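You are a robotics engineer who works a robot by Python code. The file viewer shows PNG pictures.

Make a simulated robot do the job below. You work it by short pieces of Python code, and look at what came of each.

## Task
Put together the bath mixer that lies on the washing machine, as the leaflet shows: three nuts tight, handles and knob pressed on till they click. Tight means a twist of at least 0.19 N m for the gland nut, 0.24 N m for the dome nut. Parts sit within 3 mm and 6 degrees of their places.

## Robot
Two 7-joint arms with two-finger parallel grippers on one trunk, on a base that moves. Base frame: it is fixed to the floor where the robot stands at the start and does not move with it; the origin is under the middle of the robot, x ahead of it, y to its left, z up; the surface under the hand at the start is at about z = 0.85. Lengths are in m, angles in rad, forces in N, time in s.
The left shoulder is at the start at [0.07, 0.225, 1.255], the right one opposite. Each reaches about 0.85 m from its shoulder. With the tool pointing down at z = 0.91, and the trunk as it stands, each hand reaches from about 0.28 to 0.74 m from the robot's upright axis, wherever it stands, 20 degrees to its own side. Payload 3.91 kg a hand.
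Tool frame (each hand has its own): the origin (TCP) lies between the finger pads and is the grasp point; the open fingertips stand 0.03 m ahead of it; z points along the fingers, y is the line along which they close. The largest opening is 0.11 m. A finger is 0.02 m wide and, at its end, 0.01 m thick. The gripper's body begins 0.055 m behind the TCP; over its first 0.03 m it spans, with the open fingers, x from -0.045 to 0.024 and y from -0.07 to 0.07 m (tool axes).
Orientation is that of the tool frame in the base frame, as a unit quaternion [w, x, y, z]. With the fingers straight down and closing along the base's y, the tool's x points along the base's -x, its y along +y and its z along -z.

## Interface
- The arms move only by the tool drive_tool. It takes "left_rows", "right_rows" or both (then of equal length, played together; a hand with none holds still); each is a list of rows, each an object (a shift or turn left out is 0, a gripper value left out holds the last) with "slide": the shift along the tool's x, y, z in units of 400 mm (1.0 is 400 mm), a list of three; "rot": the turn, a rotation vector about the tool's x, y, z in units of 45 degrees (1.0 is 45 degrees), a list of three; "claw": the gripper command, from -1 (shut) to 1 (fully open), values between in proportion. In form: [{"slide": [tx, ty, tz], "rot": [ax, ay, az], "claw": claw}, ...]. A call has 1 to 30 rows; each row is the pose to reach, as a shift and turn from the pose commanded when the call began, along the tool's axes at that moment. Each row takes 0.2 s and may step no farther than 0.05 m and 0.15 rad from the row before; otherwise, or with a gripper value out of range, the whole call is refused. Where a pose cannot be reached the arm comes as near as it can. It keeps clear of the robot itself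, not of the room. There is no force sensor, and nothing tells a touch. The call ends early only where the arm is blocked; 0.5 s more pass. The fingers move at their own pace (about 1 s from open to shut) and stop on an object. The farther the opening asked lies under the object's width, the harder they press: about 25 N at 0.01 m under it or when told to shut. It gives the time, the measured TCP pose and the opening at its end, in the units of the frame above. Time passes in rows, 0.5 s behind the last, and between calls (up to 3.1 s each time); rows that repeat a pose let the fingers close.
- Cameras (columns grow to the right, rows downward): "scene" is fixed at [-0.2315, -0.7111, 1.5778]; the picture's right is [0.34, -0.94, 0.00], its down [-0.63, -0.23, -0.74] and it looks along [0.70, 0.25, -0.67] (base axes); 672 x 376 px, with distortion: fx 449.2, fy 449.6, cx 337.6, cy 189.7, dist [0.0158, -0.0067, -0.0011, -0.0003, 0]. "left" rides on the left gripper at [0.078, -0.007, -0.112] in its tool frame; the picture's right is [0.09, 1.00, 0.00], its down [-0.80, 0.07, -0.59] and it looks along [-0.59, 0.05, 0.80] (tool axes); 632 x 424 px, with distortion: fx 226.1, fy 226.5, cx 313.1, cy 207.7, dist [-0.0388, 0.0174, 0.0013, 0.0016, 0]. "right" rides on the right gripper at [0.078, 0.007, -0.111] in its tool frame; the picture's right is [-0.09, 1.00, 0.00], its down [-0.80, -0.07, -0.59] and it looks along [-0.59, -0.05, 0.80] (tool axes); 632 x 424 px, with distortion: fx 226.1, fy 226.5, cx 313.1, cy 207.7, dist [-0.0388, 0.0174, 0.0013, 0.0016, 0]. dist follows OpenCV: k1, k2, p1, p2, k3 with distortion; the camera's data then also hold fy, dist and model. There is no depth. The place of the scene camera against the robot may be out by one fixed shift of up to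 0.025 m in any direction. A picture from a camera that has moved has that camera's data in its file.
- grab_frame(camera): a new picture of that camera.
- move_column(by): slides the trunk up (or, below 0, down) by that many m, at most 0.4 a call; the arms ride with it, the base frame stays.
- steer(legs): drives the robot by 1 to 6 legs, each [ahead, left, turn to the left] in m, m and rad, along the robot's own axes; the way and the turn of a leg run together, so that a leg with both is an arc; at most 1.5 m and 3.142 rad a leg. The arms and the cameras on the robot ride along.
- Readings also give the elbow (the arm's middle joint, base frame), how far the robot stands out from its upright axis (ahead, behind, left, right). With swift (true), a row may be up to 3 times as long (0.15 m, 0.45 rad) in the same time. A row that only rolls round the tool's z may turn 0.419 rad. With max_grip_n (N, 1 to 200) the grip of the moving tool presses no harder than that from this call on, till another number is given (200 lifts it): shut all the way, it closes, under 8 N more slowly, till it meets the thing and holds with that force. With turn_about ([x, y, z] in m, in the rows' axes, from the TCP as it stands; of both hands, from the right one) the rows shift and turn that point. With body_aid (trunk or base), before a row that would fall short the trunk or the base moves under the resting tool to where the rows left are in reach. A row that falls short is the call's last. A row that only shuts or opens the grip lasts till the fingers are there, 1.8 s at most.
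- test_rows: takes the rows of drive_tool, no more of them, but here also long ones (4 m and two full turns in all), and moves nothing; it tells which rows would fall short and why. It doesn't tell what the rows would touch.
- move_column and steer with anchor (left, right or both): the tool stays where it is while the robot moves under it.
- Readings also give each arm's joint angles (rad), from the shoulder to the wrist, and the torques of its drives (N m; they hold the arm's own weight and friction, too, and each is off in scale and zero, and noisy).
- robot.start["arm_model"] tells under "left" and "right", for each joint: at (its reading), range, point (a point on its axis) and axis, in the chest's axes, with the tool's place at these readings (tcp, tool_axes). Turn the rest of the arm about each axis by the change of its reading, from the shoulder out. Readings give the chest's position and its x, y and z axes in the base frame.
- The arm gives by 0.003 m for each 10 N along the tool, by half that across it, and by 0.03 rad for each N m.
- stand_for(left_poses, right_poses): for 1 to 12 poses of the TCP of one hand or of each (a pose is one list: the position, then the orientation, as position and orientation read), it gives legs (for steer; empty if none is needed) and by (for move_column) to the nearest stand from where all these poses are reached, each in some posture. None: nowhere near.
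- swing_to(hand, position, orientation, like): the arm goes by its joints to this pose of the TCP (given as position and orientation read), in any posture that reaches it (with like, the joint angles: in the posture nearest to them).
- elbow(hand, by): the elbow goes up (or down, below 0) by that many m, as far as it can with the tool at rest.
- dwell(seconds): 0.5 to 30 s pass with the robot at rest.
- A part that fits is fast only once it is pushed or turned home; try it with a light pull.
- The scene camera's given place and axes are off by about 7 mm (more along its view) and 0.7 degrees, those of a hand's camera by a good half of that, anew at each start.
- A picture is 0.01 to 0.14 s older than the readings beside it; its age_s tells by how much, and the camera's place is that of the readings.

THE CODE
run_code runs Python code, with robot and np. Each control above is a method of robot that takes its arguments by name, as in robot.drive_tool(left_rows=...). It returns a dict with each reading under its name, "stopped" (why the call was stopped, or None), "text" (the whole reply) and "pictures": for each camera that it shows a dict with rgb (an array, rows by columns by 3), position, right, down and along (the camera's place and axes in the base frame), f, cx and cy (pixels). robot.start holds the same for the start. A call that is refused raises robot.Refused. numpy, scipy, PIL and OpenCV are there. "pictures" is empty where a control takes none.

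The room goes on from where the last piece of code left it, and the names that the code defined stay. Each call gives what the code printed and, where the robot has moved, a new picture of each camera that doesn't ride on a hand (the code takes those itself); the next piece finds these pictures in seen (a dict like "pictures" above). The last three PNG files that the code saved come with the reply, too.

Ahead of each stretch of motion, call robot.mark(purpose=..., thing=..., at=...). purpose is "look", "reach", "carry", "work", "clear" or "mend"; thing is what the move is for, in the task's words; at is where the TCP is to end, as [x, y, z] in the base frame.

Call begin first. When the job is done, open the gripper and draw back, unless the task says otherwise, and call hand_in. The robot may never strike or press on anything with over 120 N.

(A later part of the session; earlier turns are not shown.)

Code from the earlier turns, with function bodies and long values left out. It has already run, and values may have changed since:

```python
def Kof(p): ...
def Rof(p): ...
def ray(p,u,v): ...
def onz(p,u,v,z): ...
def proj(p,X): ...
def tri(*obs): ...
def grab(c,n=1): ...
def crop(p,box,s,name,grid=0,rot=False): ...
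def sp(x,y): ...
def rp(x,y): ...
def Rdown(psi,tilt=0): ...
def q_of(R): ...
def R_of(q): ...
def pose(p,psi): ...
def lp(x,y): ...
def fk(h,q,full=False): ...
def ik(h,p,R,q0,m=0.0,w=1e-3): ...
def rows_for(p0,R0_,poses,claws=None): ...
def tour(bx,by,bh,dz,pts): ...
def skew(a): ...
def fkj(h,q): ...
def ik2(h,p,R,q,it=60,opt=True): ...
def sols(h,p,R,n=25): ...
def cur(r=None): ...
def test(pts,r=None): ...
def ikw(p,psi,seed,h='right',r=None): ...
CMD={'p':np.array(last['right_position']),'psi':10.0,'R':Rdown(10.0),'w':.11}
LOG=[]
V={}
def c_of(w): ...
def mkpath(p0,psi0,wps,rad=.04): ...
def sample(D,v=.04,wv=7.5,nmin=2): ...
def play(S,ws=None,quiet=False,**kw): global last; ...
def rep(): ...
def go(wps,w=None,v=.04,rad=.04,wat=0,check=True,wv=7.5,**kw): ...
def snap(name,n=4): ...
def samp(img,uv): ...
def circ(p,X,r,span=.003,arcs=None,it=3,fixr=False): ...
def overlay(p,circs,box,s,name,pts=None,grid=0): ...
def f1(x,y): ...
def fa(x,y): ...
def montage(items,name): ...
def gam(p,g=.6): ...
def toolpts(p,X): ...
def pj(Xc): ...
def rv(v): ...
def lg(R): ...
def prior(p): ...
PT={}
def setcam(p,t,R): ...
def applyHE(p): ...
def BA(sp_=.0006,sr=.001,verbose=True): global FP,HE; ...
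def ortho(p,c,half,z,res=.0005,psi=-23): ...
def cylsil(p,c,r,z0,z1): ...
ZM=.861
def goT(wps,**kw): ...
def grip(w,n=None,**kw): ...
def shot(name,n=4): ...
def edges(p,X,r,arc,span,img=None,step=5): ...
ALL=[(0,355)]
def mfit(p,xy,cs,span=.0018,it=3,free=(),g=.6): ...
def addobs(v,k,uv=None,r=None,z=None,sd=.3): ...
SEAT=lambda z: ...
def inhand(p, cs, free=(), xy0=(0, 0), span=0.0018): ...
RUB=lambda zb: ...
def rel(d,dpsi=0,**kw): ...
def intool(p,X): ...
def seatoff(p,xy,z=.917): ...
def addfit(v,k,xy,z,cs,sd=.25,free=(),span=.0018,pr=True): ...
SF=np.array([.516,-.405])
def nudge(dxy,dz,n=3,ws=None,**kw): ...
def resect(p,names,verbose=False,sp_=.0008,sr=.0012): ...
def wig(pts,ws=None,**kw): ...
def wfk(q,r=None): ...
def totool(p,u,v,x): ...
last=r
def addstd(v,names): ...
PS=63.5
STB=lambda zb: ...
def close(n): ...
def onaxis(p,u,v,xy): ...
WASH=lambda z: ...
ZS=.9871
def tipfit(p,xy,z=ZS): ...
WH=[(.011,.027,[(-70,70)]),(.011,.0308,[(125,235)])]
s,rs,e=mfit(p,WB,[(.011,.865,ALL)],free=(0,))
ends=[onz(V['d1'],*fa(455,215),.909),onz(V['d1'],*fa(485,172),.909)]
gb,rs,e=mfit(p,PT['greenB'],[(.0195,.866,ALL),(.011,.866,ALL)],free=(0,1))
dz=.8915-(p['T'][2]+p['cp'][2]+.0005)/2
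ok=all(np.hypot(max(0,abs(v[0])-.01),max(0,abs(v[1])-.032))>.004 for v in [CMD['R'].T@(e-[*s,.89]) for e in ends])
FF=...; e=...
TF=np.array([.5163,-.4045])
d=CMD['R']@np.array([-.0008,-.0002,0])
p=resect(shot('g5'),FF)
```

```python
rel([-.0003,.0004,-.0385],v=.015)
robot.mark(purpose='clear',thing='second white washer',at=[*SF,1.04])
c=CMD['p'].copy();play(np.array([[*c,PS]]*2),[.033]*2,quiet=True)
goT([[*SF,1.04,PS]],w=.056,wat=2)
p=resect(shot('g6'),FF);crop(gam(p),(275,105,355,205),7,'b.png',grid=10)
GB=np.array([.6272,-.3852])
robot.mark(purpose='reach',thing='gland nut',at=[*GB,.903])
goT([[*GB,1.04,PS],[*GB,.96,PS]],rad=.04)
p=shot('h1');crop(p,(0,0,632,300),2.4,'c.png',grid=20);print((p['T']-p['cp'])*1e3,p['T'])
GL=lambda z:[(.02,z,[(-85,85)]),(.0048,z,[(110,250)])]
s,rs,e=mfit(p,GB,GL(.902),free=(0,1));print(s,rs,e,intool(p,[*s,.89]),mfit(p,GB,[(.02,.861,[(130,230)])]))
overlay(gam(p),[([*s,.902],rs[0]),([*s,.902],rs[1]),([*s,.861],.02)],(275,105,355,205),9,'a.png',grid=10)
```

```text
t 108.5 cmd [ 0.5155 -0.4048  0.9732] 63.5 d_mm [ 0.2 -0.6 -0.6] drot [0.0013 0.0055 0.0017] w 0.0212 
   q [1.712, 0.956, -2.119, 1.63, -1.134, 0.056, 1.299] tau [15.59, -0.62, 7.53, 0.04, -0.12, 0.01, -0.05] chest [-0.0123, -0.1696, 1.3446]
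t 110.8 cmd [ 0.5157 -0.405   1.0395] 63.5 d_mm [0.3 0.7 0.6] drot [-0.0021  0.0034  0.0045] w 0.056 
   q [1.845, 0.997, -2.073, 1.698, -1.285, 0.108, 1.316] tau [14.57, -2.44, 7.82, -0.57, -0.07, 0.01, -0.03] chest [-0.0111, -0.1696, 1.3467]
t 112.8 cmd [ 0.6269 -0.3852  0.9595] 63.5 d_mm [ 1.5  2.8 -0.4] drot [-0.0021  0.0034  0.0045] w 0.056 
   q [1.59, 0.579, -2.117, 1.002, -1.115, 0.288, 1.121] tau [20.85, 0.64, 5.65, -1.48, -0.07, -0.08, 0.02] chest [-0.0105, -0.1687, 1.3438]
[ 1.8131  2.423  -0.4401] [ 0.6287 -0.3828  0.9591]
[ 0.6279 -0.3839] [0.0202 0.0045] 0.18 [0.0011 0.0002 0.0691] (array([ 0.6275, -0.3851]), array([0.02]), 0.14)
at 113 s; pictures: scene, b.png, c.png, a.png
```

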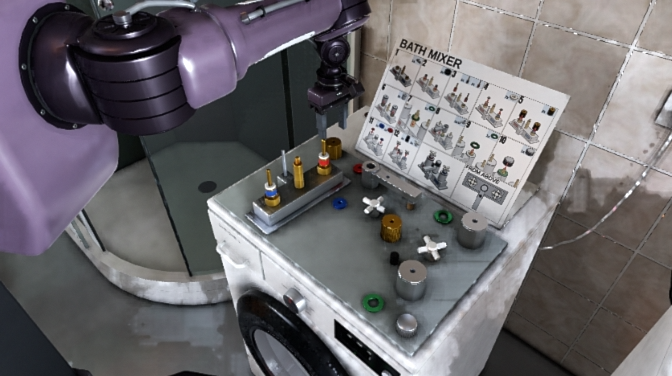

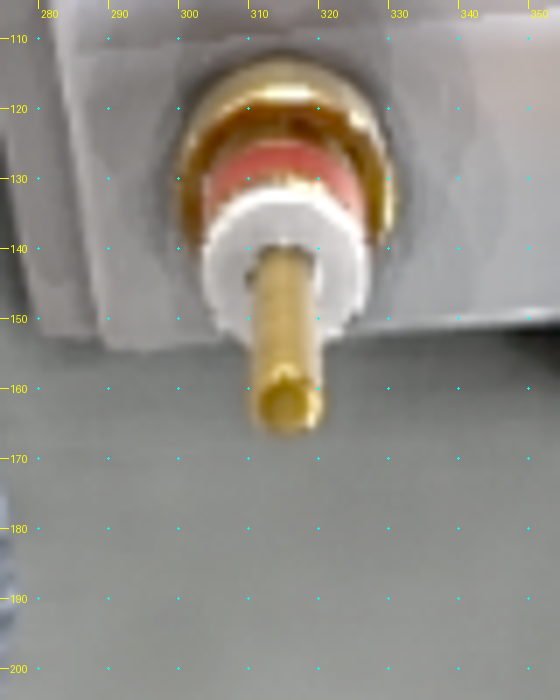

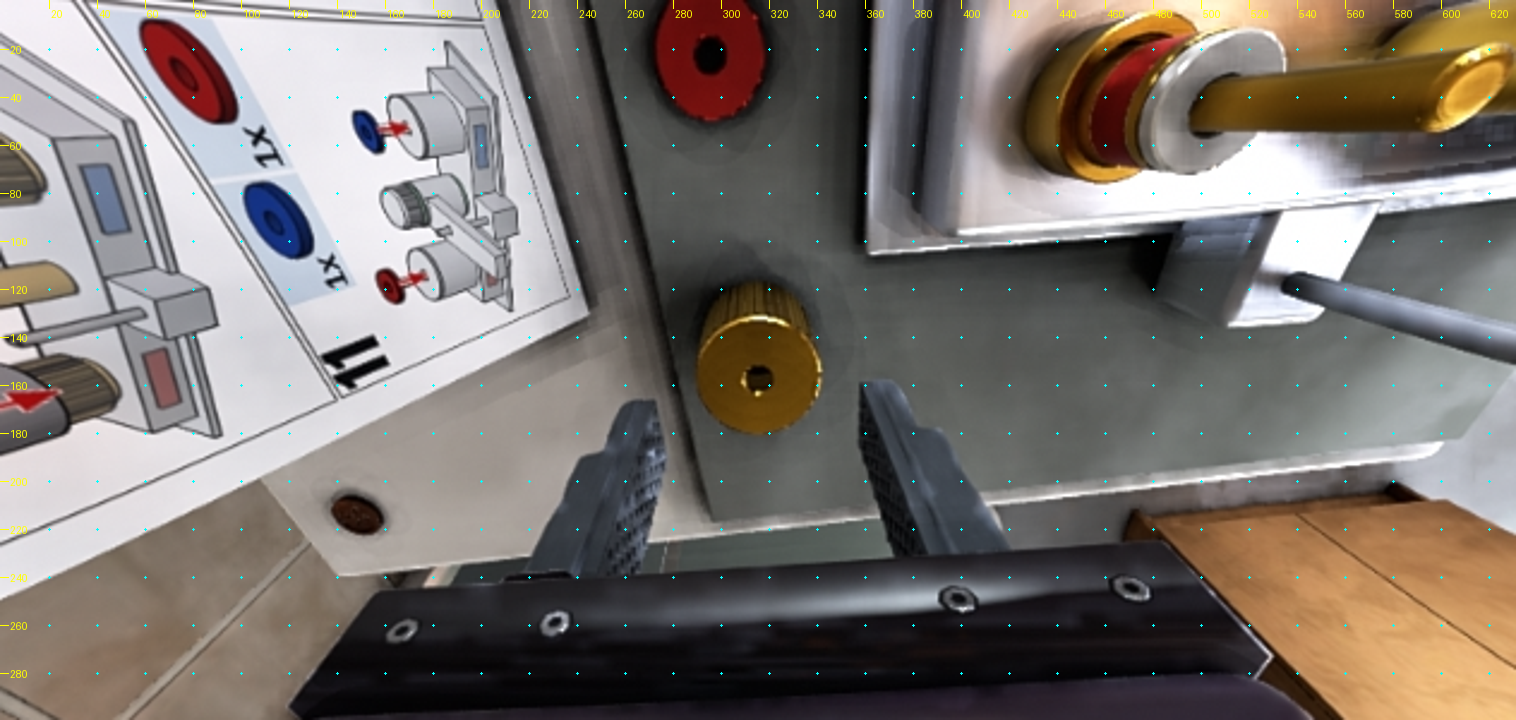

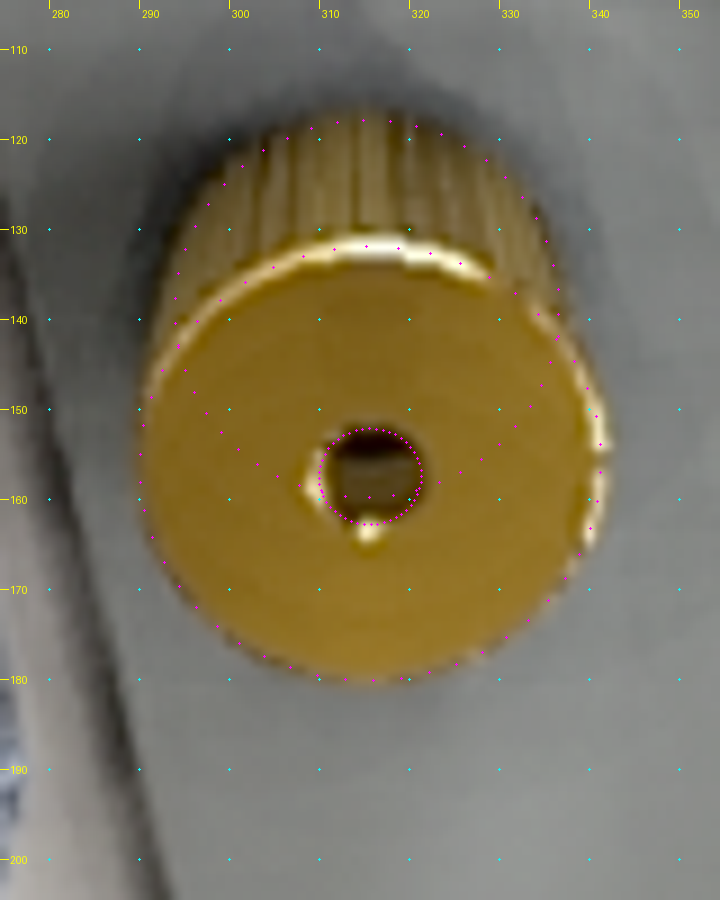

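```python
def rowsS(S,cl=None):
    rows=[]
    for i,s_ in enumerate(S):
        r={'slide':list(map(float,CMD['R'].T@(np.array(s_[:3])-CMD['p'])/.4)),'rot':[0.,0.,float(-(s_[3]-CMD['psi'])/45)]}
        if cl is not None and cl[i] is not None: r['claw']=float(cl[i])
        rows.append(r)
    return rows
def play(S,ws=None,quiet=False,**kw):
    global last
    i=0
    while i<len(S):
        ch=S[i:i+30];cl=None if ws is None else [None if w is None else c_of(w) for w in ws[i:i+30]]
        r=robot.drive_tool(right_rows=rowsS(ch,cl),**kw);last=r
        if r['stopped']:
            print('STOPPED',r['stopped']);print(r['text']);raise RuntimeError('stopped')
        CMD['p']=np.array(ch[-1][:3],float);CMD['psi']=float(ch[-1][3]);CMD['R']=Rdown(ch[-1][3]);i+=30
    if ws is not None and any(w is not None for w in ws): CMD['w']=[w for w in ws if w is not None][-1]
    LOG.append((CMD['p'].copy(),CMD['psi'],r))
    if not quiet: rep()
    return True
def go(wps,w=None,v=.04,rad=.04,wat=0,check=True,wv=8.3,**kw):
    S=sample(mkpath(CMD['p'],CMD['psi'],wps,rad),v,wv)
    if check:
        St=S if len(S)<=30 else S[np.linspace(0,len(S)-1,30).round().astype(int)]
        t=robot.test_rows(right_rows=rowsS(St))['text']
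        if 'every row is in reach' not in t: print('NOT MOVED',t);raise RuntimeError('reach')
    ws=None if w is None else [w if i>=min(wat,len(S)-1) else None for i in range(len(S))]
    return play(S,ws,**kw)
s=np.array([.6277,-.3845]);d=s-p['T'][:2]
go([[*(CMD['p']+[d[0],d[1],-.015]),PS],[*(CMD['p']+[d[0],d[1],.903-p['T'][2]]),PS]],v=.02,rad=.005)
p=shot('h2');o,_,e=mfit(p,s,[(.0202,.9025,[(-85,85)]),(.02,.861,[(130,230)])]);print(p['T'],intool(p,[*o,.89])*1e3,e)
close(20)
p=shot('h3');ZG=(p['T'][2]+V['h2']['T'][2])/2-ZM;print(ZG)
GH=lambda zb:[(.0202,zb-.0415,[(-85,85)]),(.0046,zb-.0415,[(110,250)]),(.02,zb,[(135,225)])]
print([inhand(p,[c]) for c in GH(ZG)])
crop(gam(p),(265,125,365,235),8,'a.png',grid=10)
```

```text
t 114.6 cmd [ 0.6259 -0.3869  0.9034] 63.5 d_mm [ 1.   0.5 -0.2] drot [-0.0021  0.0034  0.0045] w 0.056 
   q [1.459, 0.52, -2.121, 0.871, -1.026, 0.291, 1.094] tau [20.15, 1.39, 4.89, -1.65, 0.0, -0.04, 0.01] chest [-0.0106, -0.1687, 1.3438]
[ 0.6265 -0.3865  0.9032] [-0.7435  0.2576 13.2179] 0.12
t 116.2 cmd [ 0.6259 -0.3869  0.9034] 63.5 d_mm [0.9 0.3 0.3] drot [ 0.0028 -0.0006 -0.0027] w 0.0394 
   q [1.459, 0.532, -2.112, 0.881, -1.021, 0.284, 1.101] tau [20.0, 2.01, 4.34, -1.54, -0.19, -0.15, -0.01] chest [-0.0106, -0.1684, 1.3438]
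0.04238019247743274
[(array([-0.0002,  0.    ]), array([0.0202]), 0.11), (array([-0.    ,  0.0005]), array([0.0046]), 0.06), (array([0.0003, 0.0004]), array([0.02]), 0.17)]
at 116 s; pictures: scene, a.png
```

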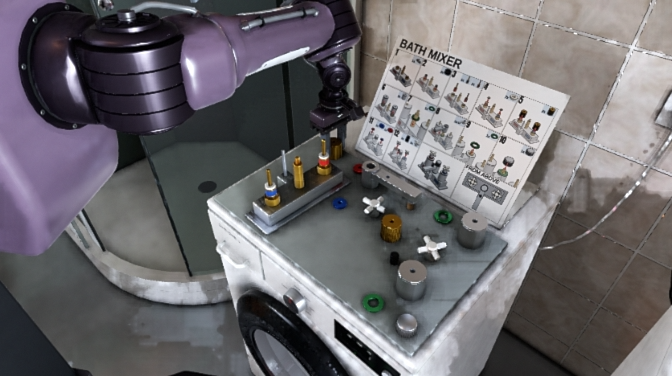

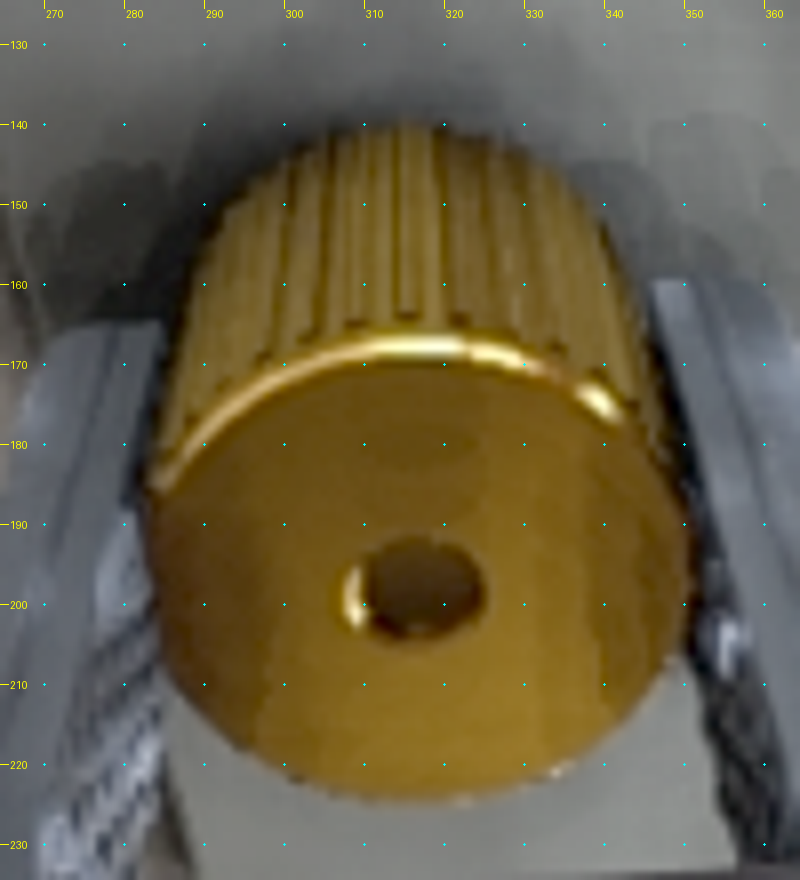

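```python
t,_,e=tipfit(V['g6'],TF);tc=onz(V['g6'],315.2,162.6,ZS);print(t,tc);TF=(t+tc[:2])/2
robot.mark(purpose='carry',thing='gland nut',at=[*TF,.96])
OFF=np.array([.0003,0,.0003]);P2=295.
goT([[.6265,-.3865,1.02,125],[.59,-.392,1.06,200],[*TF,1.06,275],[*TF,1.04,P2]],rad=.025)
p=shot('h4');crop(p,(0,0,632,300),2.4,'c.png',grid=20);print((p['T']-p['cp'])*1e3,p['T'])
p=resect(p,['footF','footP','red','blue','footN'],True);print(p['T'],intool(p,[*TF,ZS])*1e3,seatoff(p,SF,ZS),[inhand(p,[c]) for c in GH(ZG)])
```

```text
[ 0.5162 -0.4049] [ 0.517  -0.4046  0.9871]
t 123.4 cmd [ 0.5163 -0.4047  1.0397] 295.0 d_mm [-0.8 -1.1 -0.1] drot [ 0.0005  0.0044 -0.0016] w 0.0396 
   q [1.97, 0.953, -2.251, 1.717, -1.194, 0.175, -2.681] tau [16.52, -3.45, 8.46, -0.6, -0.11, -0.03, 0.02] chest [-0.011, -0.1685, 1.3453]
[-0.8754 -0.5186  0.0569] [ 0.5154 -0.4053  1.0398]
resect [ 0.6  0.3 -0.7  0.   0.1 -1. ] {'footF': [0.4, -0.1], 'footP': [0.4, 0.1], 'red': [-0.5, 0.1], 'blue': [-0.4, -0.2]}
[ 0.516  -0.4049  1.0391] [-0.2091  0.7966 52.0024] (array([-0.42, -0.05, 52.01]), 0.11) [(array([-0.0003,  0.0001]), array([0.0202]), 0.12), (array([-0.0001, -0.0002]), array([0.0046]), 0.14), (array([ 0.0002, -0.    ]), array([0.02]), 0.12)]
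at 123 s; pictures: scene, c.png
```

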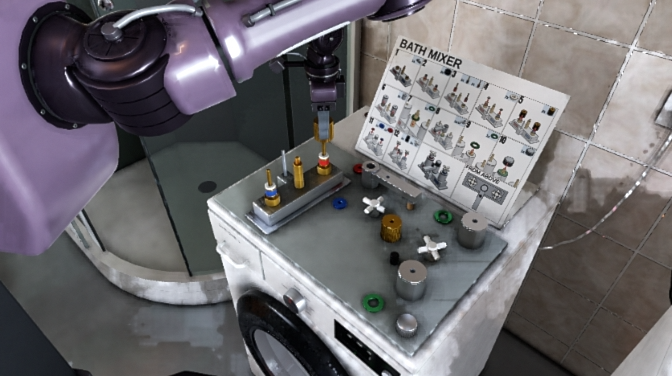

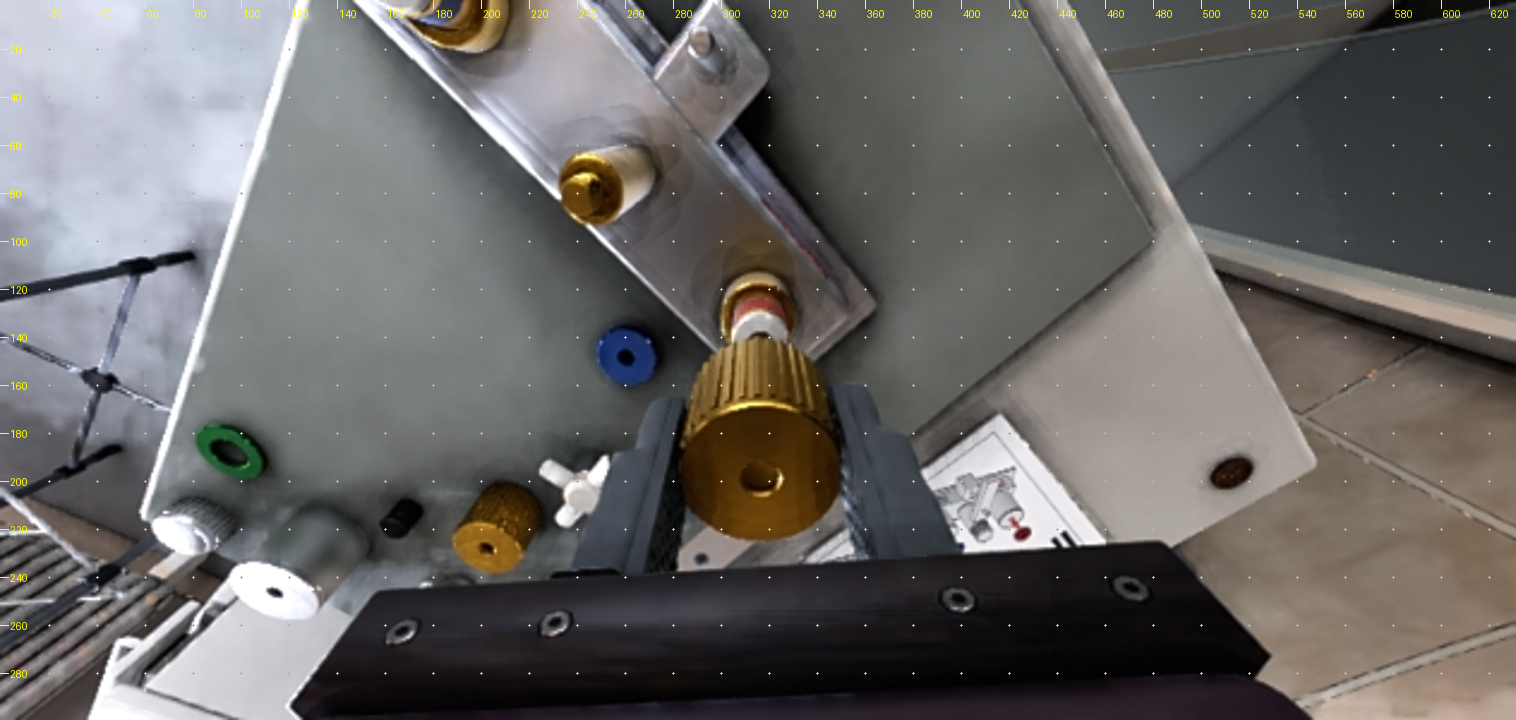

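```python
addstd('h4',['footF','footP','red','blue']);addobs('h4','posttop',fa(580,191),sd=.7);addobs('h4','pintop',fa(699,39),sd=.7);addobs('h4','coverA',fa(275,592),sd=.8);addobs('h4','greenA',None,.019,sd=.5)
addobs('h4','glandA',fa(487,547),sd=.7);addstd('f0',['footF','footP','footN','red','blue']);addobs('f0','pintop',(246,204.6),sd=.6)
BA(verbose=False);print({k:PT[k] for k in ['pintop','footF','footN','footP','glandA','posttop']})
p=V['h4'];o=intool(p,[*TF,ZS])*1e3;so=seatoff(p,SF,ZS)[0];print(o,so)
d=CMD['R']@np.array([(o[0]+so[0])/2,(o[1]+so[1])/2,0])*1e-3
go([[*(CMD['p']+[d[0],d[1],1.006-p['T'][2]]),P2]],v=.02)
p=resect(shot('h5'),['footF','footP','red','blue']);print(p['T'],intool(p,[*TF,ZS])*1e3,seatoff(p,SF,ZS),[inhand(p,[c]) for c in GH(ZG)])
crop(gam(p),(265,105,365,235),7,'a.png',grid=10)
```

```text
h4 greenA [ 0.2366 -0.6095  0.8645] 0.0186 0.21
HE [-0.0043 -0.0023  0.0006  0.001   0.0096 -0.0012] sd [0.0004 0.0002 0.0006 0.0011 0.0012 0.001 ] FP [0.0007 0.0097 0.03  ] fing rms 0.64
{'pintop': array([ 0.4706, -0.3267,  0.9706]), 'footF': array([ 0.5158, -0.4051,  0.9009]), 'footN': array([ 0.3823, -0.3375,  0.8989]), 'footP': array([ 0.4487, -0.3717,  0.9002]), 'glandA': array([ 0.4094, -0.5946,  0.9023]), 'posttop': array([ 0.4488, -0.3716,  0.9789])}
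[ 0.0057  1.0697 52.5099] [-0.37 -0.06 52.51]
t 124.5 cmd [ 0.5168 -0.4047  1.0061] 295.0 d_mm [ 1.1 -0.8 -0.1] drot [ 0.0005  0.0044 -0.0016] w 0.0396 
   q [1.89, 0.935, -2.264, 1.682, -1.122, 0.14, -2.684] tau [16.57, -1.87, 8.04, -0.47, -0.01, -0.05, -0.06] chest [-0.011, -0.1684, 1.3453]
[ 0.5163 -0.4051  1.0064] [ 0.1437  0.4366 19.3145] (array([-0.18, -0.58, 19.32]), 0.07) [(array([-0.0003,  0.0001]), array([0.0202]), 0.19), (array([0.0001, 0.0001]), array([0.0046]), 0.18), (array([ 0.0003, -0.0002]), array([0.02]), 0.25)]
at 125 s; pictures: scene, a.png
```

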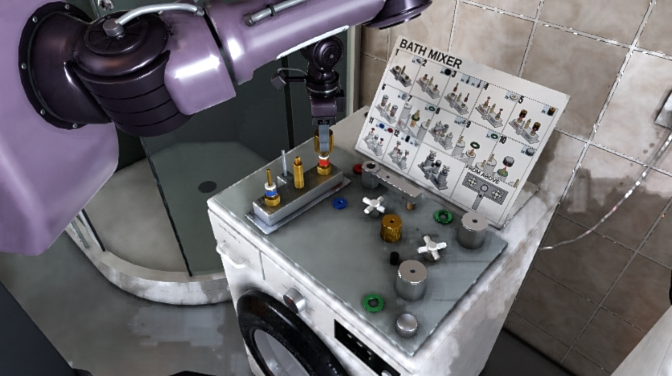

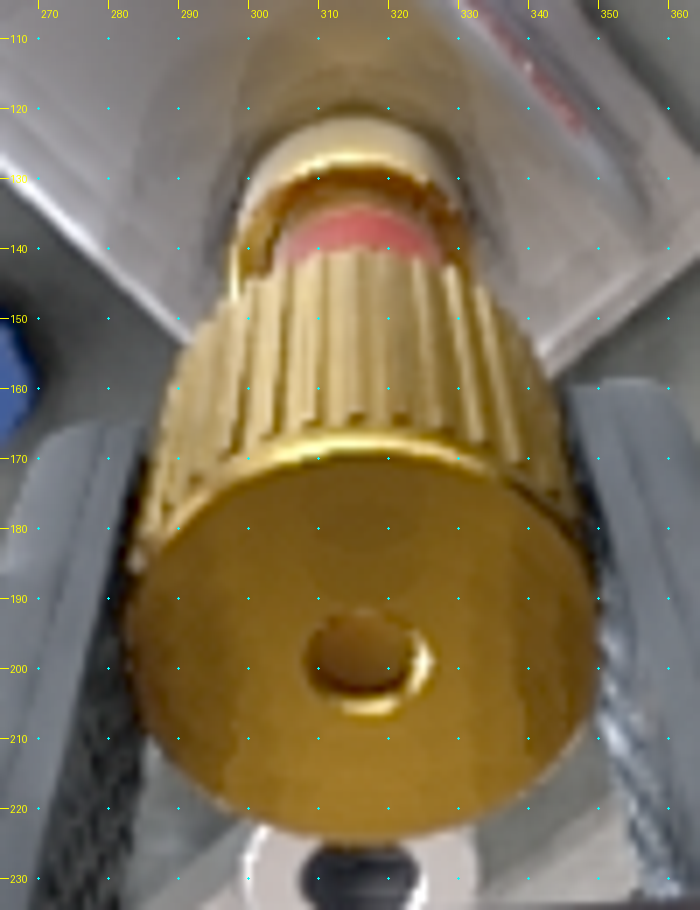

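```python
def zerr(): return (last['right_position'][2]-CMD['p'][2])*1e3
wig([(0,.2,-3),(0,.2,-6),(0,.2,-9)])
if zerr()<2.2: wig([(0,0,-3),(0,0,-6),(0,0,-8.5),(0,0,-11)])
p=resect(shot('h6'),['footF','footP','red','blue']);print(p['T'],(p['T']-p['cp'])*1e3,intool(p,[*TF,ZS])*1e3,seatoff(p,SF,.918),[inhand(p,[c]) for c in GH(ZG)])
crop(gam(p),(265,105,365,235),7,'a.png',grid=10)
```

```text
t 125.4 cmd [ 0.517  -0.4046  0.9971] 295.0 d_mm [ 1.3 -0.6  0. ] drot [ 0.0005  0.0044 -0.0016] w 0.0396 
   q [1.868, 0.927, -2.265, 1.67, -1.103, 0.131, -2.684] tau [16.35, -2.27, 7.91, -0.47, 0.03, -0.04, -0.03] chest [-0.011, -0.1685, 1.3453]
t 126.6 cmd [ 0.517  -0.4046  0.9861] 295.0 d_mm [ 0.1 -0.3 -0.7] drot [ 0.0005  0.0044 -0.0016] w 0.0396 
   q [1.838, 0.918, -2.269, 1.656, -1.077, 0.12, -2.688] tau [16.45, -2.18, 7.78, -0.59, -0.01, -0.05, -0.02] chest [-0.011, -0.1685, 1.3453]
[ 0.5168 -0.4042  0.9871] [-0.1739  0.4094  0.9738] [-0.3908 -0.447  -0.039 ] (array([-0.91, -0.66, 69.06]), 0.07) [(array([0.0001, 0.0002]), array([0.0202]), 0.12), (array([-0.0017,  0.0002]), array([0.0046]), 0.12), (array([0.0002, 0.0004]), array([0.02]), 0.21)]
at 127 s; pictures: scene, a.png
```

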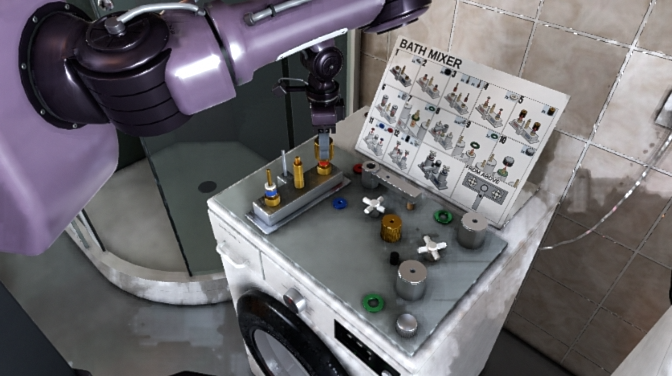

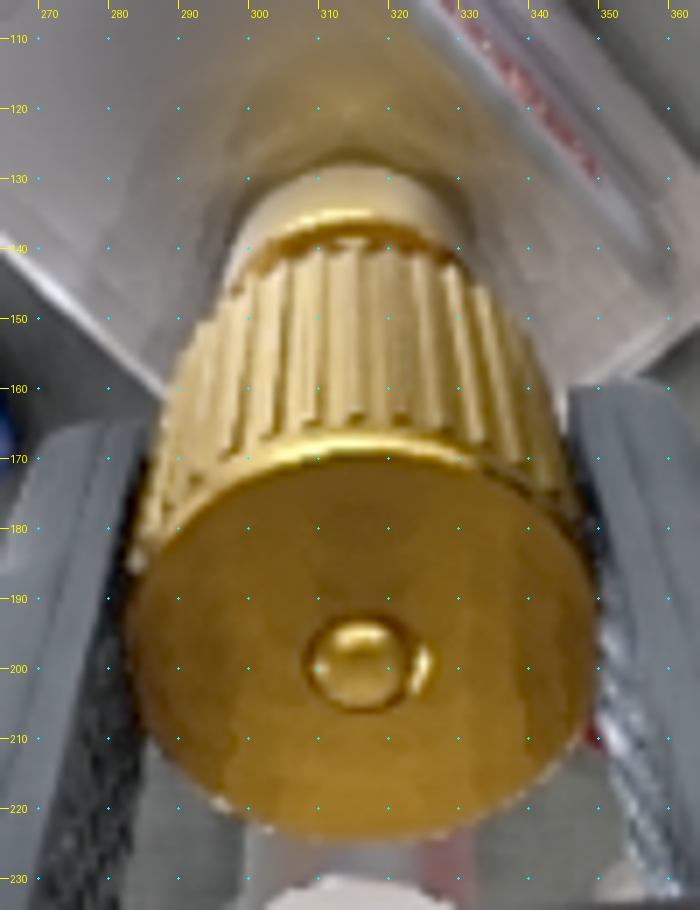

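```python
wig([(-.4,-.3,-4),(-.8,-.6,-11),(-.8,-.6,-18),(-.8,-.6,-22),(-.8,-.6,-23.5)])
FQ=['footF','footP','red','blue']
def seat2(p,xy,z=.918,arc=[(125,235)]):
    s,_,e=mfit(p,xy,[(.0162,.900,arc)]);return (intool(p,[*s,z])*1e3).round(2),e
p=resect(shot('h7'),FQ);o,e=seat2(p,SF);print(p['T'],(p['T']-p['cp'])*1e3,o,e,intool(p,[*SF,.918])*1e3)
o=np.clip((o[:2]+intool(p,[*SF,.918])[:2]*1e3)/2,-1.2,1.2)
wig([(*o,-1),(*o,-3),(*o,-5),(*o,-6.5)])
p=resect(shot('h8'),FQ);print(p['T'],(p['T']-p['cp'])*1e3,intool(p,[*SF,.918])*1e3)
montage([(gam(V['h7']),(270,115,360,235),7),(gam(p),(270,115,360,235),7)],'a.png')
```

```text
t 127.8 cmd [ 0.5168 -0.4056  0.9626] 295.0 d_mm [-0.4 -0.5  0.6] drot [ 0.0005  0.0044 -0.0016] w 0.0396 
   q [1.784, 0.902, -2.274, 1.625, -1.03, 0.103, -2.695] tau [16.7, -1.28, 7.55, -0.4, -0.03, -0.07, -0.05] chest [-0.011, -0.1684, 1.3453]
[ 0.5165 -0.4048  0.9646] [-0.2272  0.7452  1.9857] [-0.68 -0.33 46.57] 0.25 [-0.0358 -0.3721 46.5745]
t 128.8 cmd [ 0.5166 -0.4061  0.9561] 295.0 d_mm [0.1 1.5 4.2] drot [ 0.0005  0.0044 -0.0044] w 0.0392 
   q [1.775, 0.897, -2.274, 1.613, -1.025, 0.106, -2.698] tau [11.37, -1.92, 5.11, 0.18, 0.22, 0.07, -0.09] chest [-0.0131, -0.1678, 1.344]
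[ 0.5166 -0.4051  0.961 ] [-0.0502  0.9554  4.9367] [ 0.2268 -0.2694 43.0259]
at 129 s; pictures: scene, a.png
```

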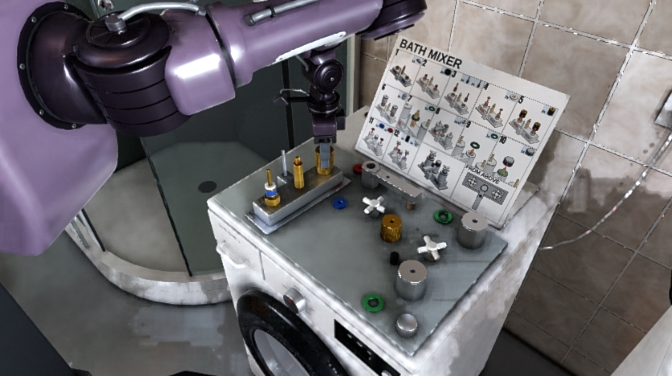

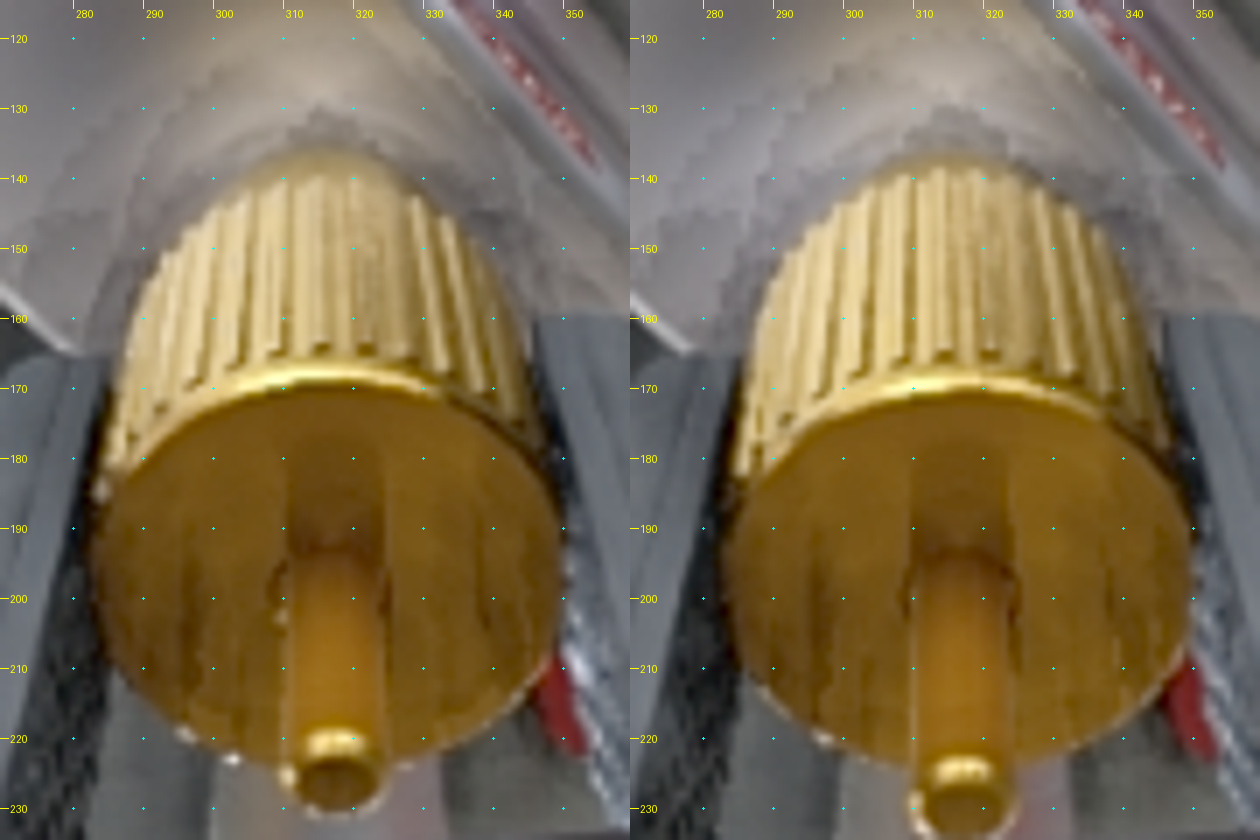

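```python
robot.mark(purpose='work',thing='gland nut',at=[*SF,.953])
def turn(dpsi,dz=0,step=23.,dxy=(0,0),**kw):
    n=int(np.ceil(abs(dpsi)/step));c=CMD['p'].copy();d=np.array([dxy[0],dxy[1],dz])*1e-3
    S=np.array([[*(c+d*(i+1)/n),CMD['psi']+dpsi*(i+1)/n] for i in range(n)])
    if (dz or any(dxy)) and abs(dpsi)/n>8.5: kw['swift']=True
    return play(S,**kw)
wig([(.3,0,2.3)],quiet=True)
turn(-115,step=17)
p=resect(shot('h9'),FQ,True);print(p['T'],(p['T']-p['cp'])*1e3,intool(p,[*SF,.918])*1e3)
crop(gam(p),(265,115,365,240),7,'a.png',grid=10);crop(p,(0,0,632,300),2.4,'c.png',grid=20)
```

```text
t 131.1 cmd [ 0.5165 -0.4058  0.9584] 180.0 d_mm [ 0.2  0.5 -0.8] drot [ 0.002 -0.     0.   ] w 0.0392 
   q [1.52, 0.979, -1.913, 1.581, -1.183, -0.033, -0.796] tau [17.48, 2.9, 9.11, -0.86, -0.53, -0.56, 0.05] chest [-0.0121, -0.1682, 1.348]
resect [-1.1  0.6  1.2  0.1 -0.1  4. ] {'footF': [-1.3, 1.1], 'footP': [0.8, 0.1], 'red': [-0.3, -0.2], 'blue': [1.0, -0.5]}
[ 0.5162 -0.4046  0.9582] [-0.3163  1.2158 -0.1693] [-0.1648  0.5138 40.2164]
at 131 s; pictures: scene, a.png, c.png
```

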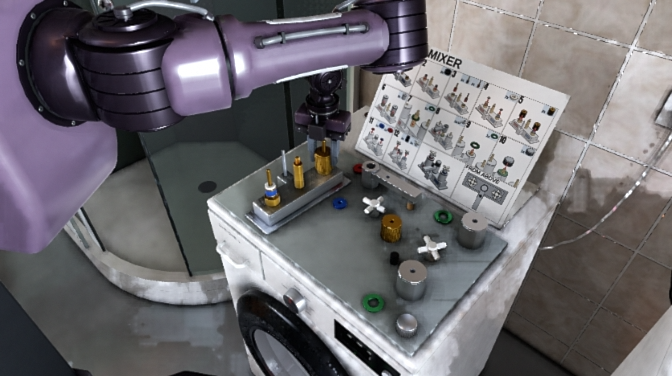

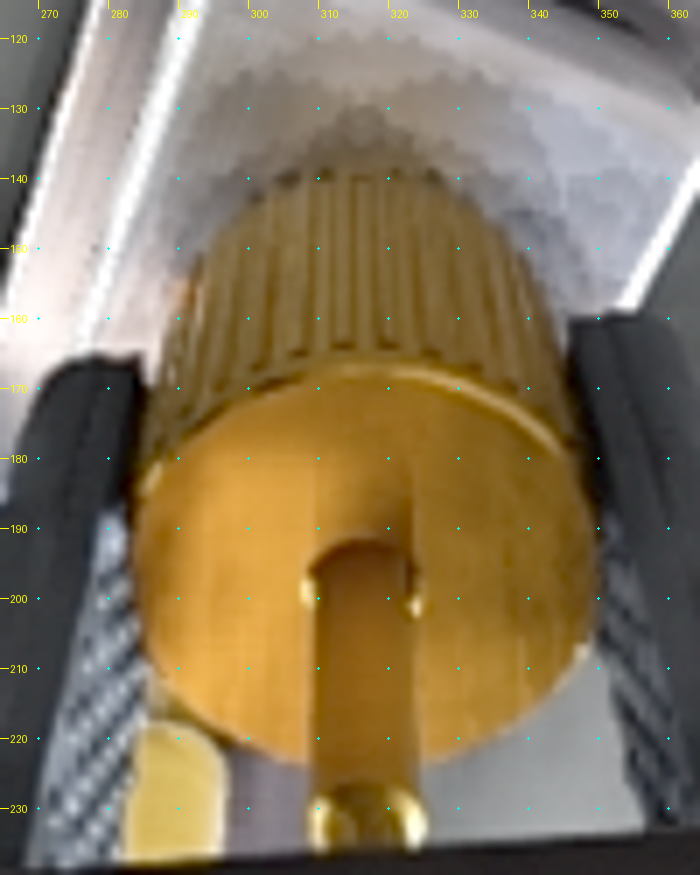

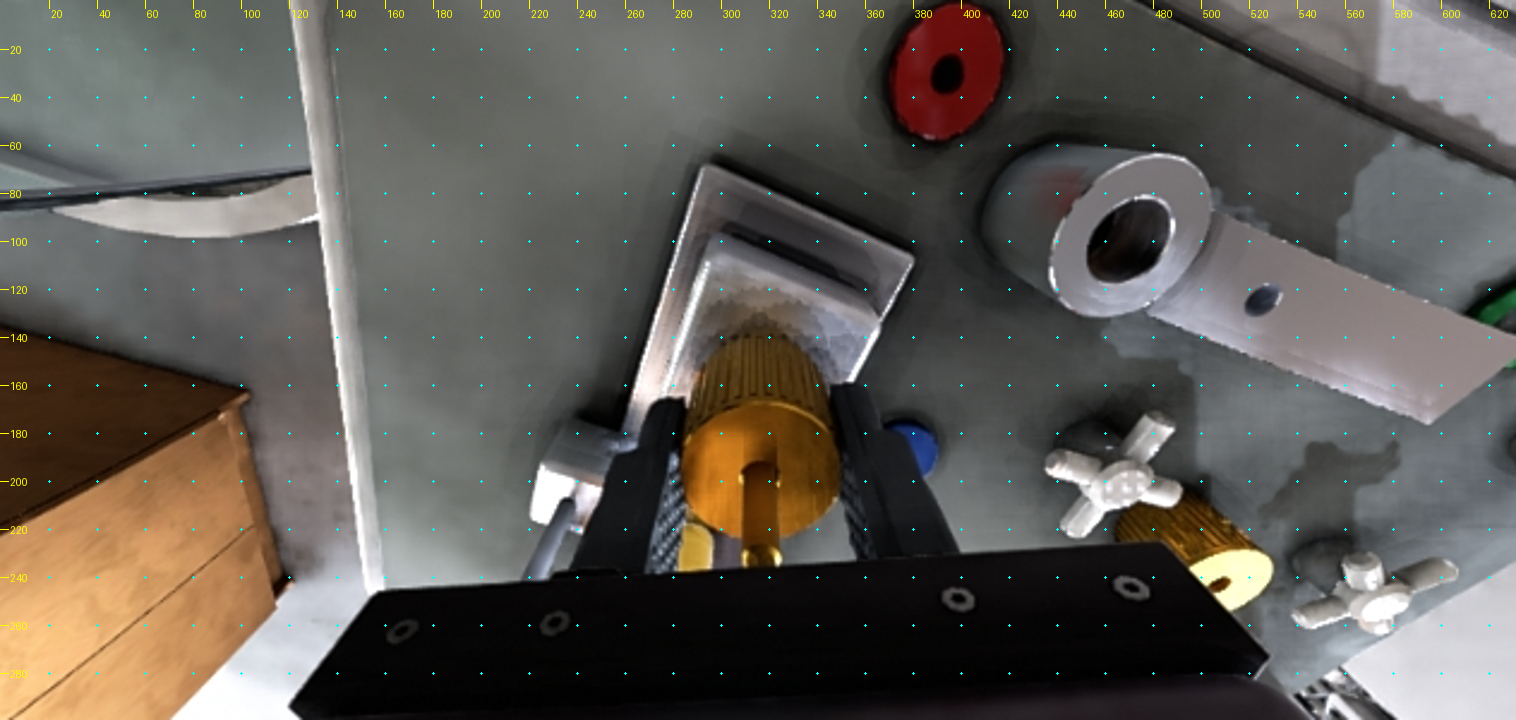

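```python
wig([(0,0,-1.5),(0,0,-3)])
p=shot('h10');print(p['T'],(p['T']-p['cp'])*1e3)
montage([(gam(V['h9']),(270,115,360,240),7),(gam(p),(270,115,360,240),7)],'a.png')
```

```text
t 131.8 cmd [ 0.5165 -0.4058  0.9554] 180.0 d_mm [0.2 0.5 2.1] drot [ 0.002 -0.002 -0.004] w 0.0392 
   q [1.518, 0.977, -1.913, 1.574, -1.182, -0.031, -0.796] tau [14.74, 1.72, 7.12, -1.15, -0.1, -0.7, -0.04] chest [-0.0129, -0.1686, 1.349]
[ 0.5173 -0.4051  0.957 ] [0.8242 0.6932 1.5896]
at 132 s; pictures: scene, a.png
```

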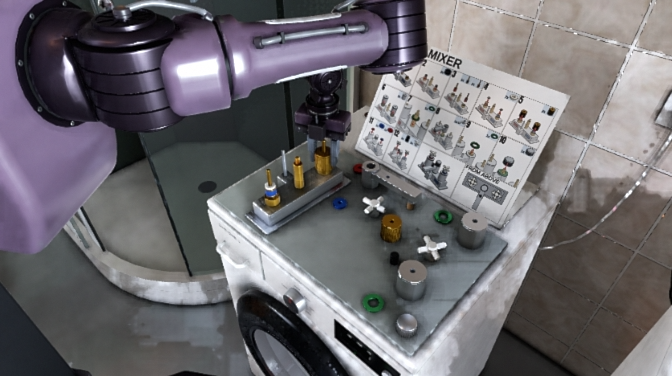

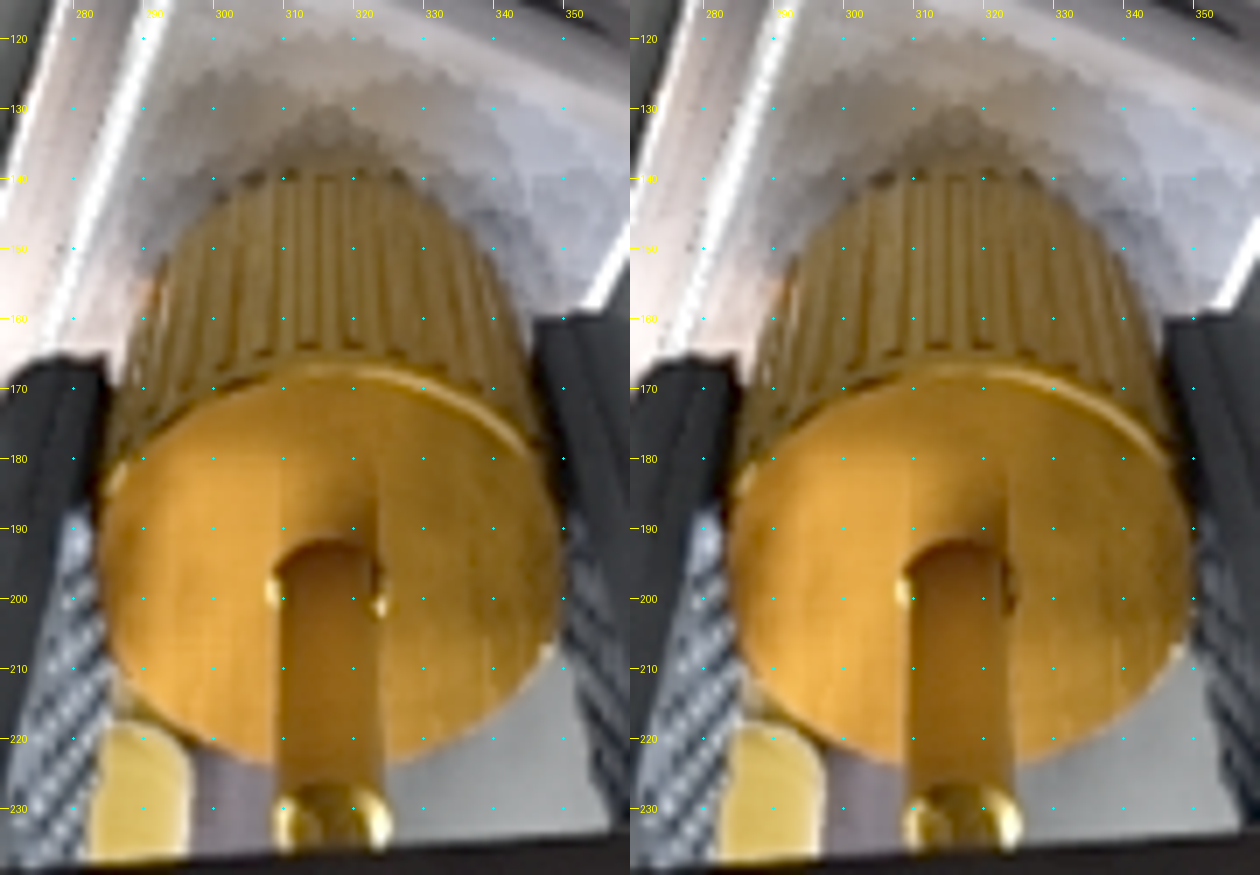

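```python
def tq(): return last['right_joint torques'][6]
turn(-105,dz=-.5,step=21,max_grip_n=12)
p=shot('h11');print(p['T'],(p['T']-p['cp'])*1e3)
if abs(tq())<.15:
    turn(-105,dz=-1.2,step=21)
    p=shot('h12');print(p['T'],(p['T']-p['cp'])*1e3)
montage([(gam(V['h11']),(270,115,360,240),7),(gam(p),(270,115,360,240),7)],'a.png');crop(p,(0,0,632,300),2.4,'c.png',grid=20)
```

```text
t 133.3 cmd [ 0.5165 -0.4058  0.9549] 75.0 d_mm [0.1 0.4 2.2] drot [ 0.0008 -0.0044 -0.0048] w 0.0392 
   q [1.4, 1.0, -1.723, 1.569, -1.271, -0.094, 1.005] tau [14.76, 3.02, 7.44, -0.82, -0.12, -0.79, 0.05] chest [-0.0125, -0.1688, 1.342]
[ 0.5172 -0.4057  0.9567] [0.6898 0.1315 1.8471]
t 134.6 cmd [ 0.5165 -0.4058  0.9537] -30.0 d_mm [-1.   0.1  2.3] drot [ 0.      0.     -0.0003] w 0.0392 
   q [1.22, 0.998, -1.482, 1.538, -1.354, -0.183, 2.784] tau [13.61, 4.63, 6.96, 0.08, -0.03, -0.56, 0.0] chest [-0.0126, -0.1683, 1.345]
[ 0.5157 -0.4055  0.9564] [-0.7817  0.2588  2.6927]
at 135 s; pictures: scene, a.png, c.png
```

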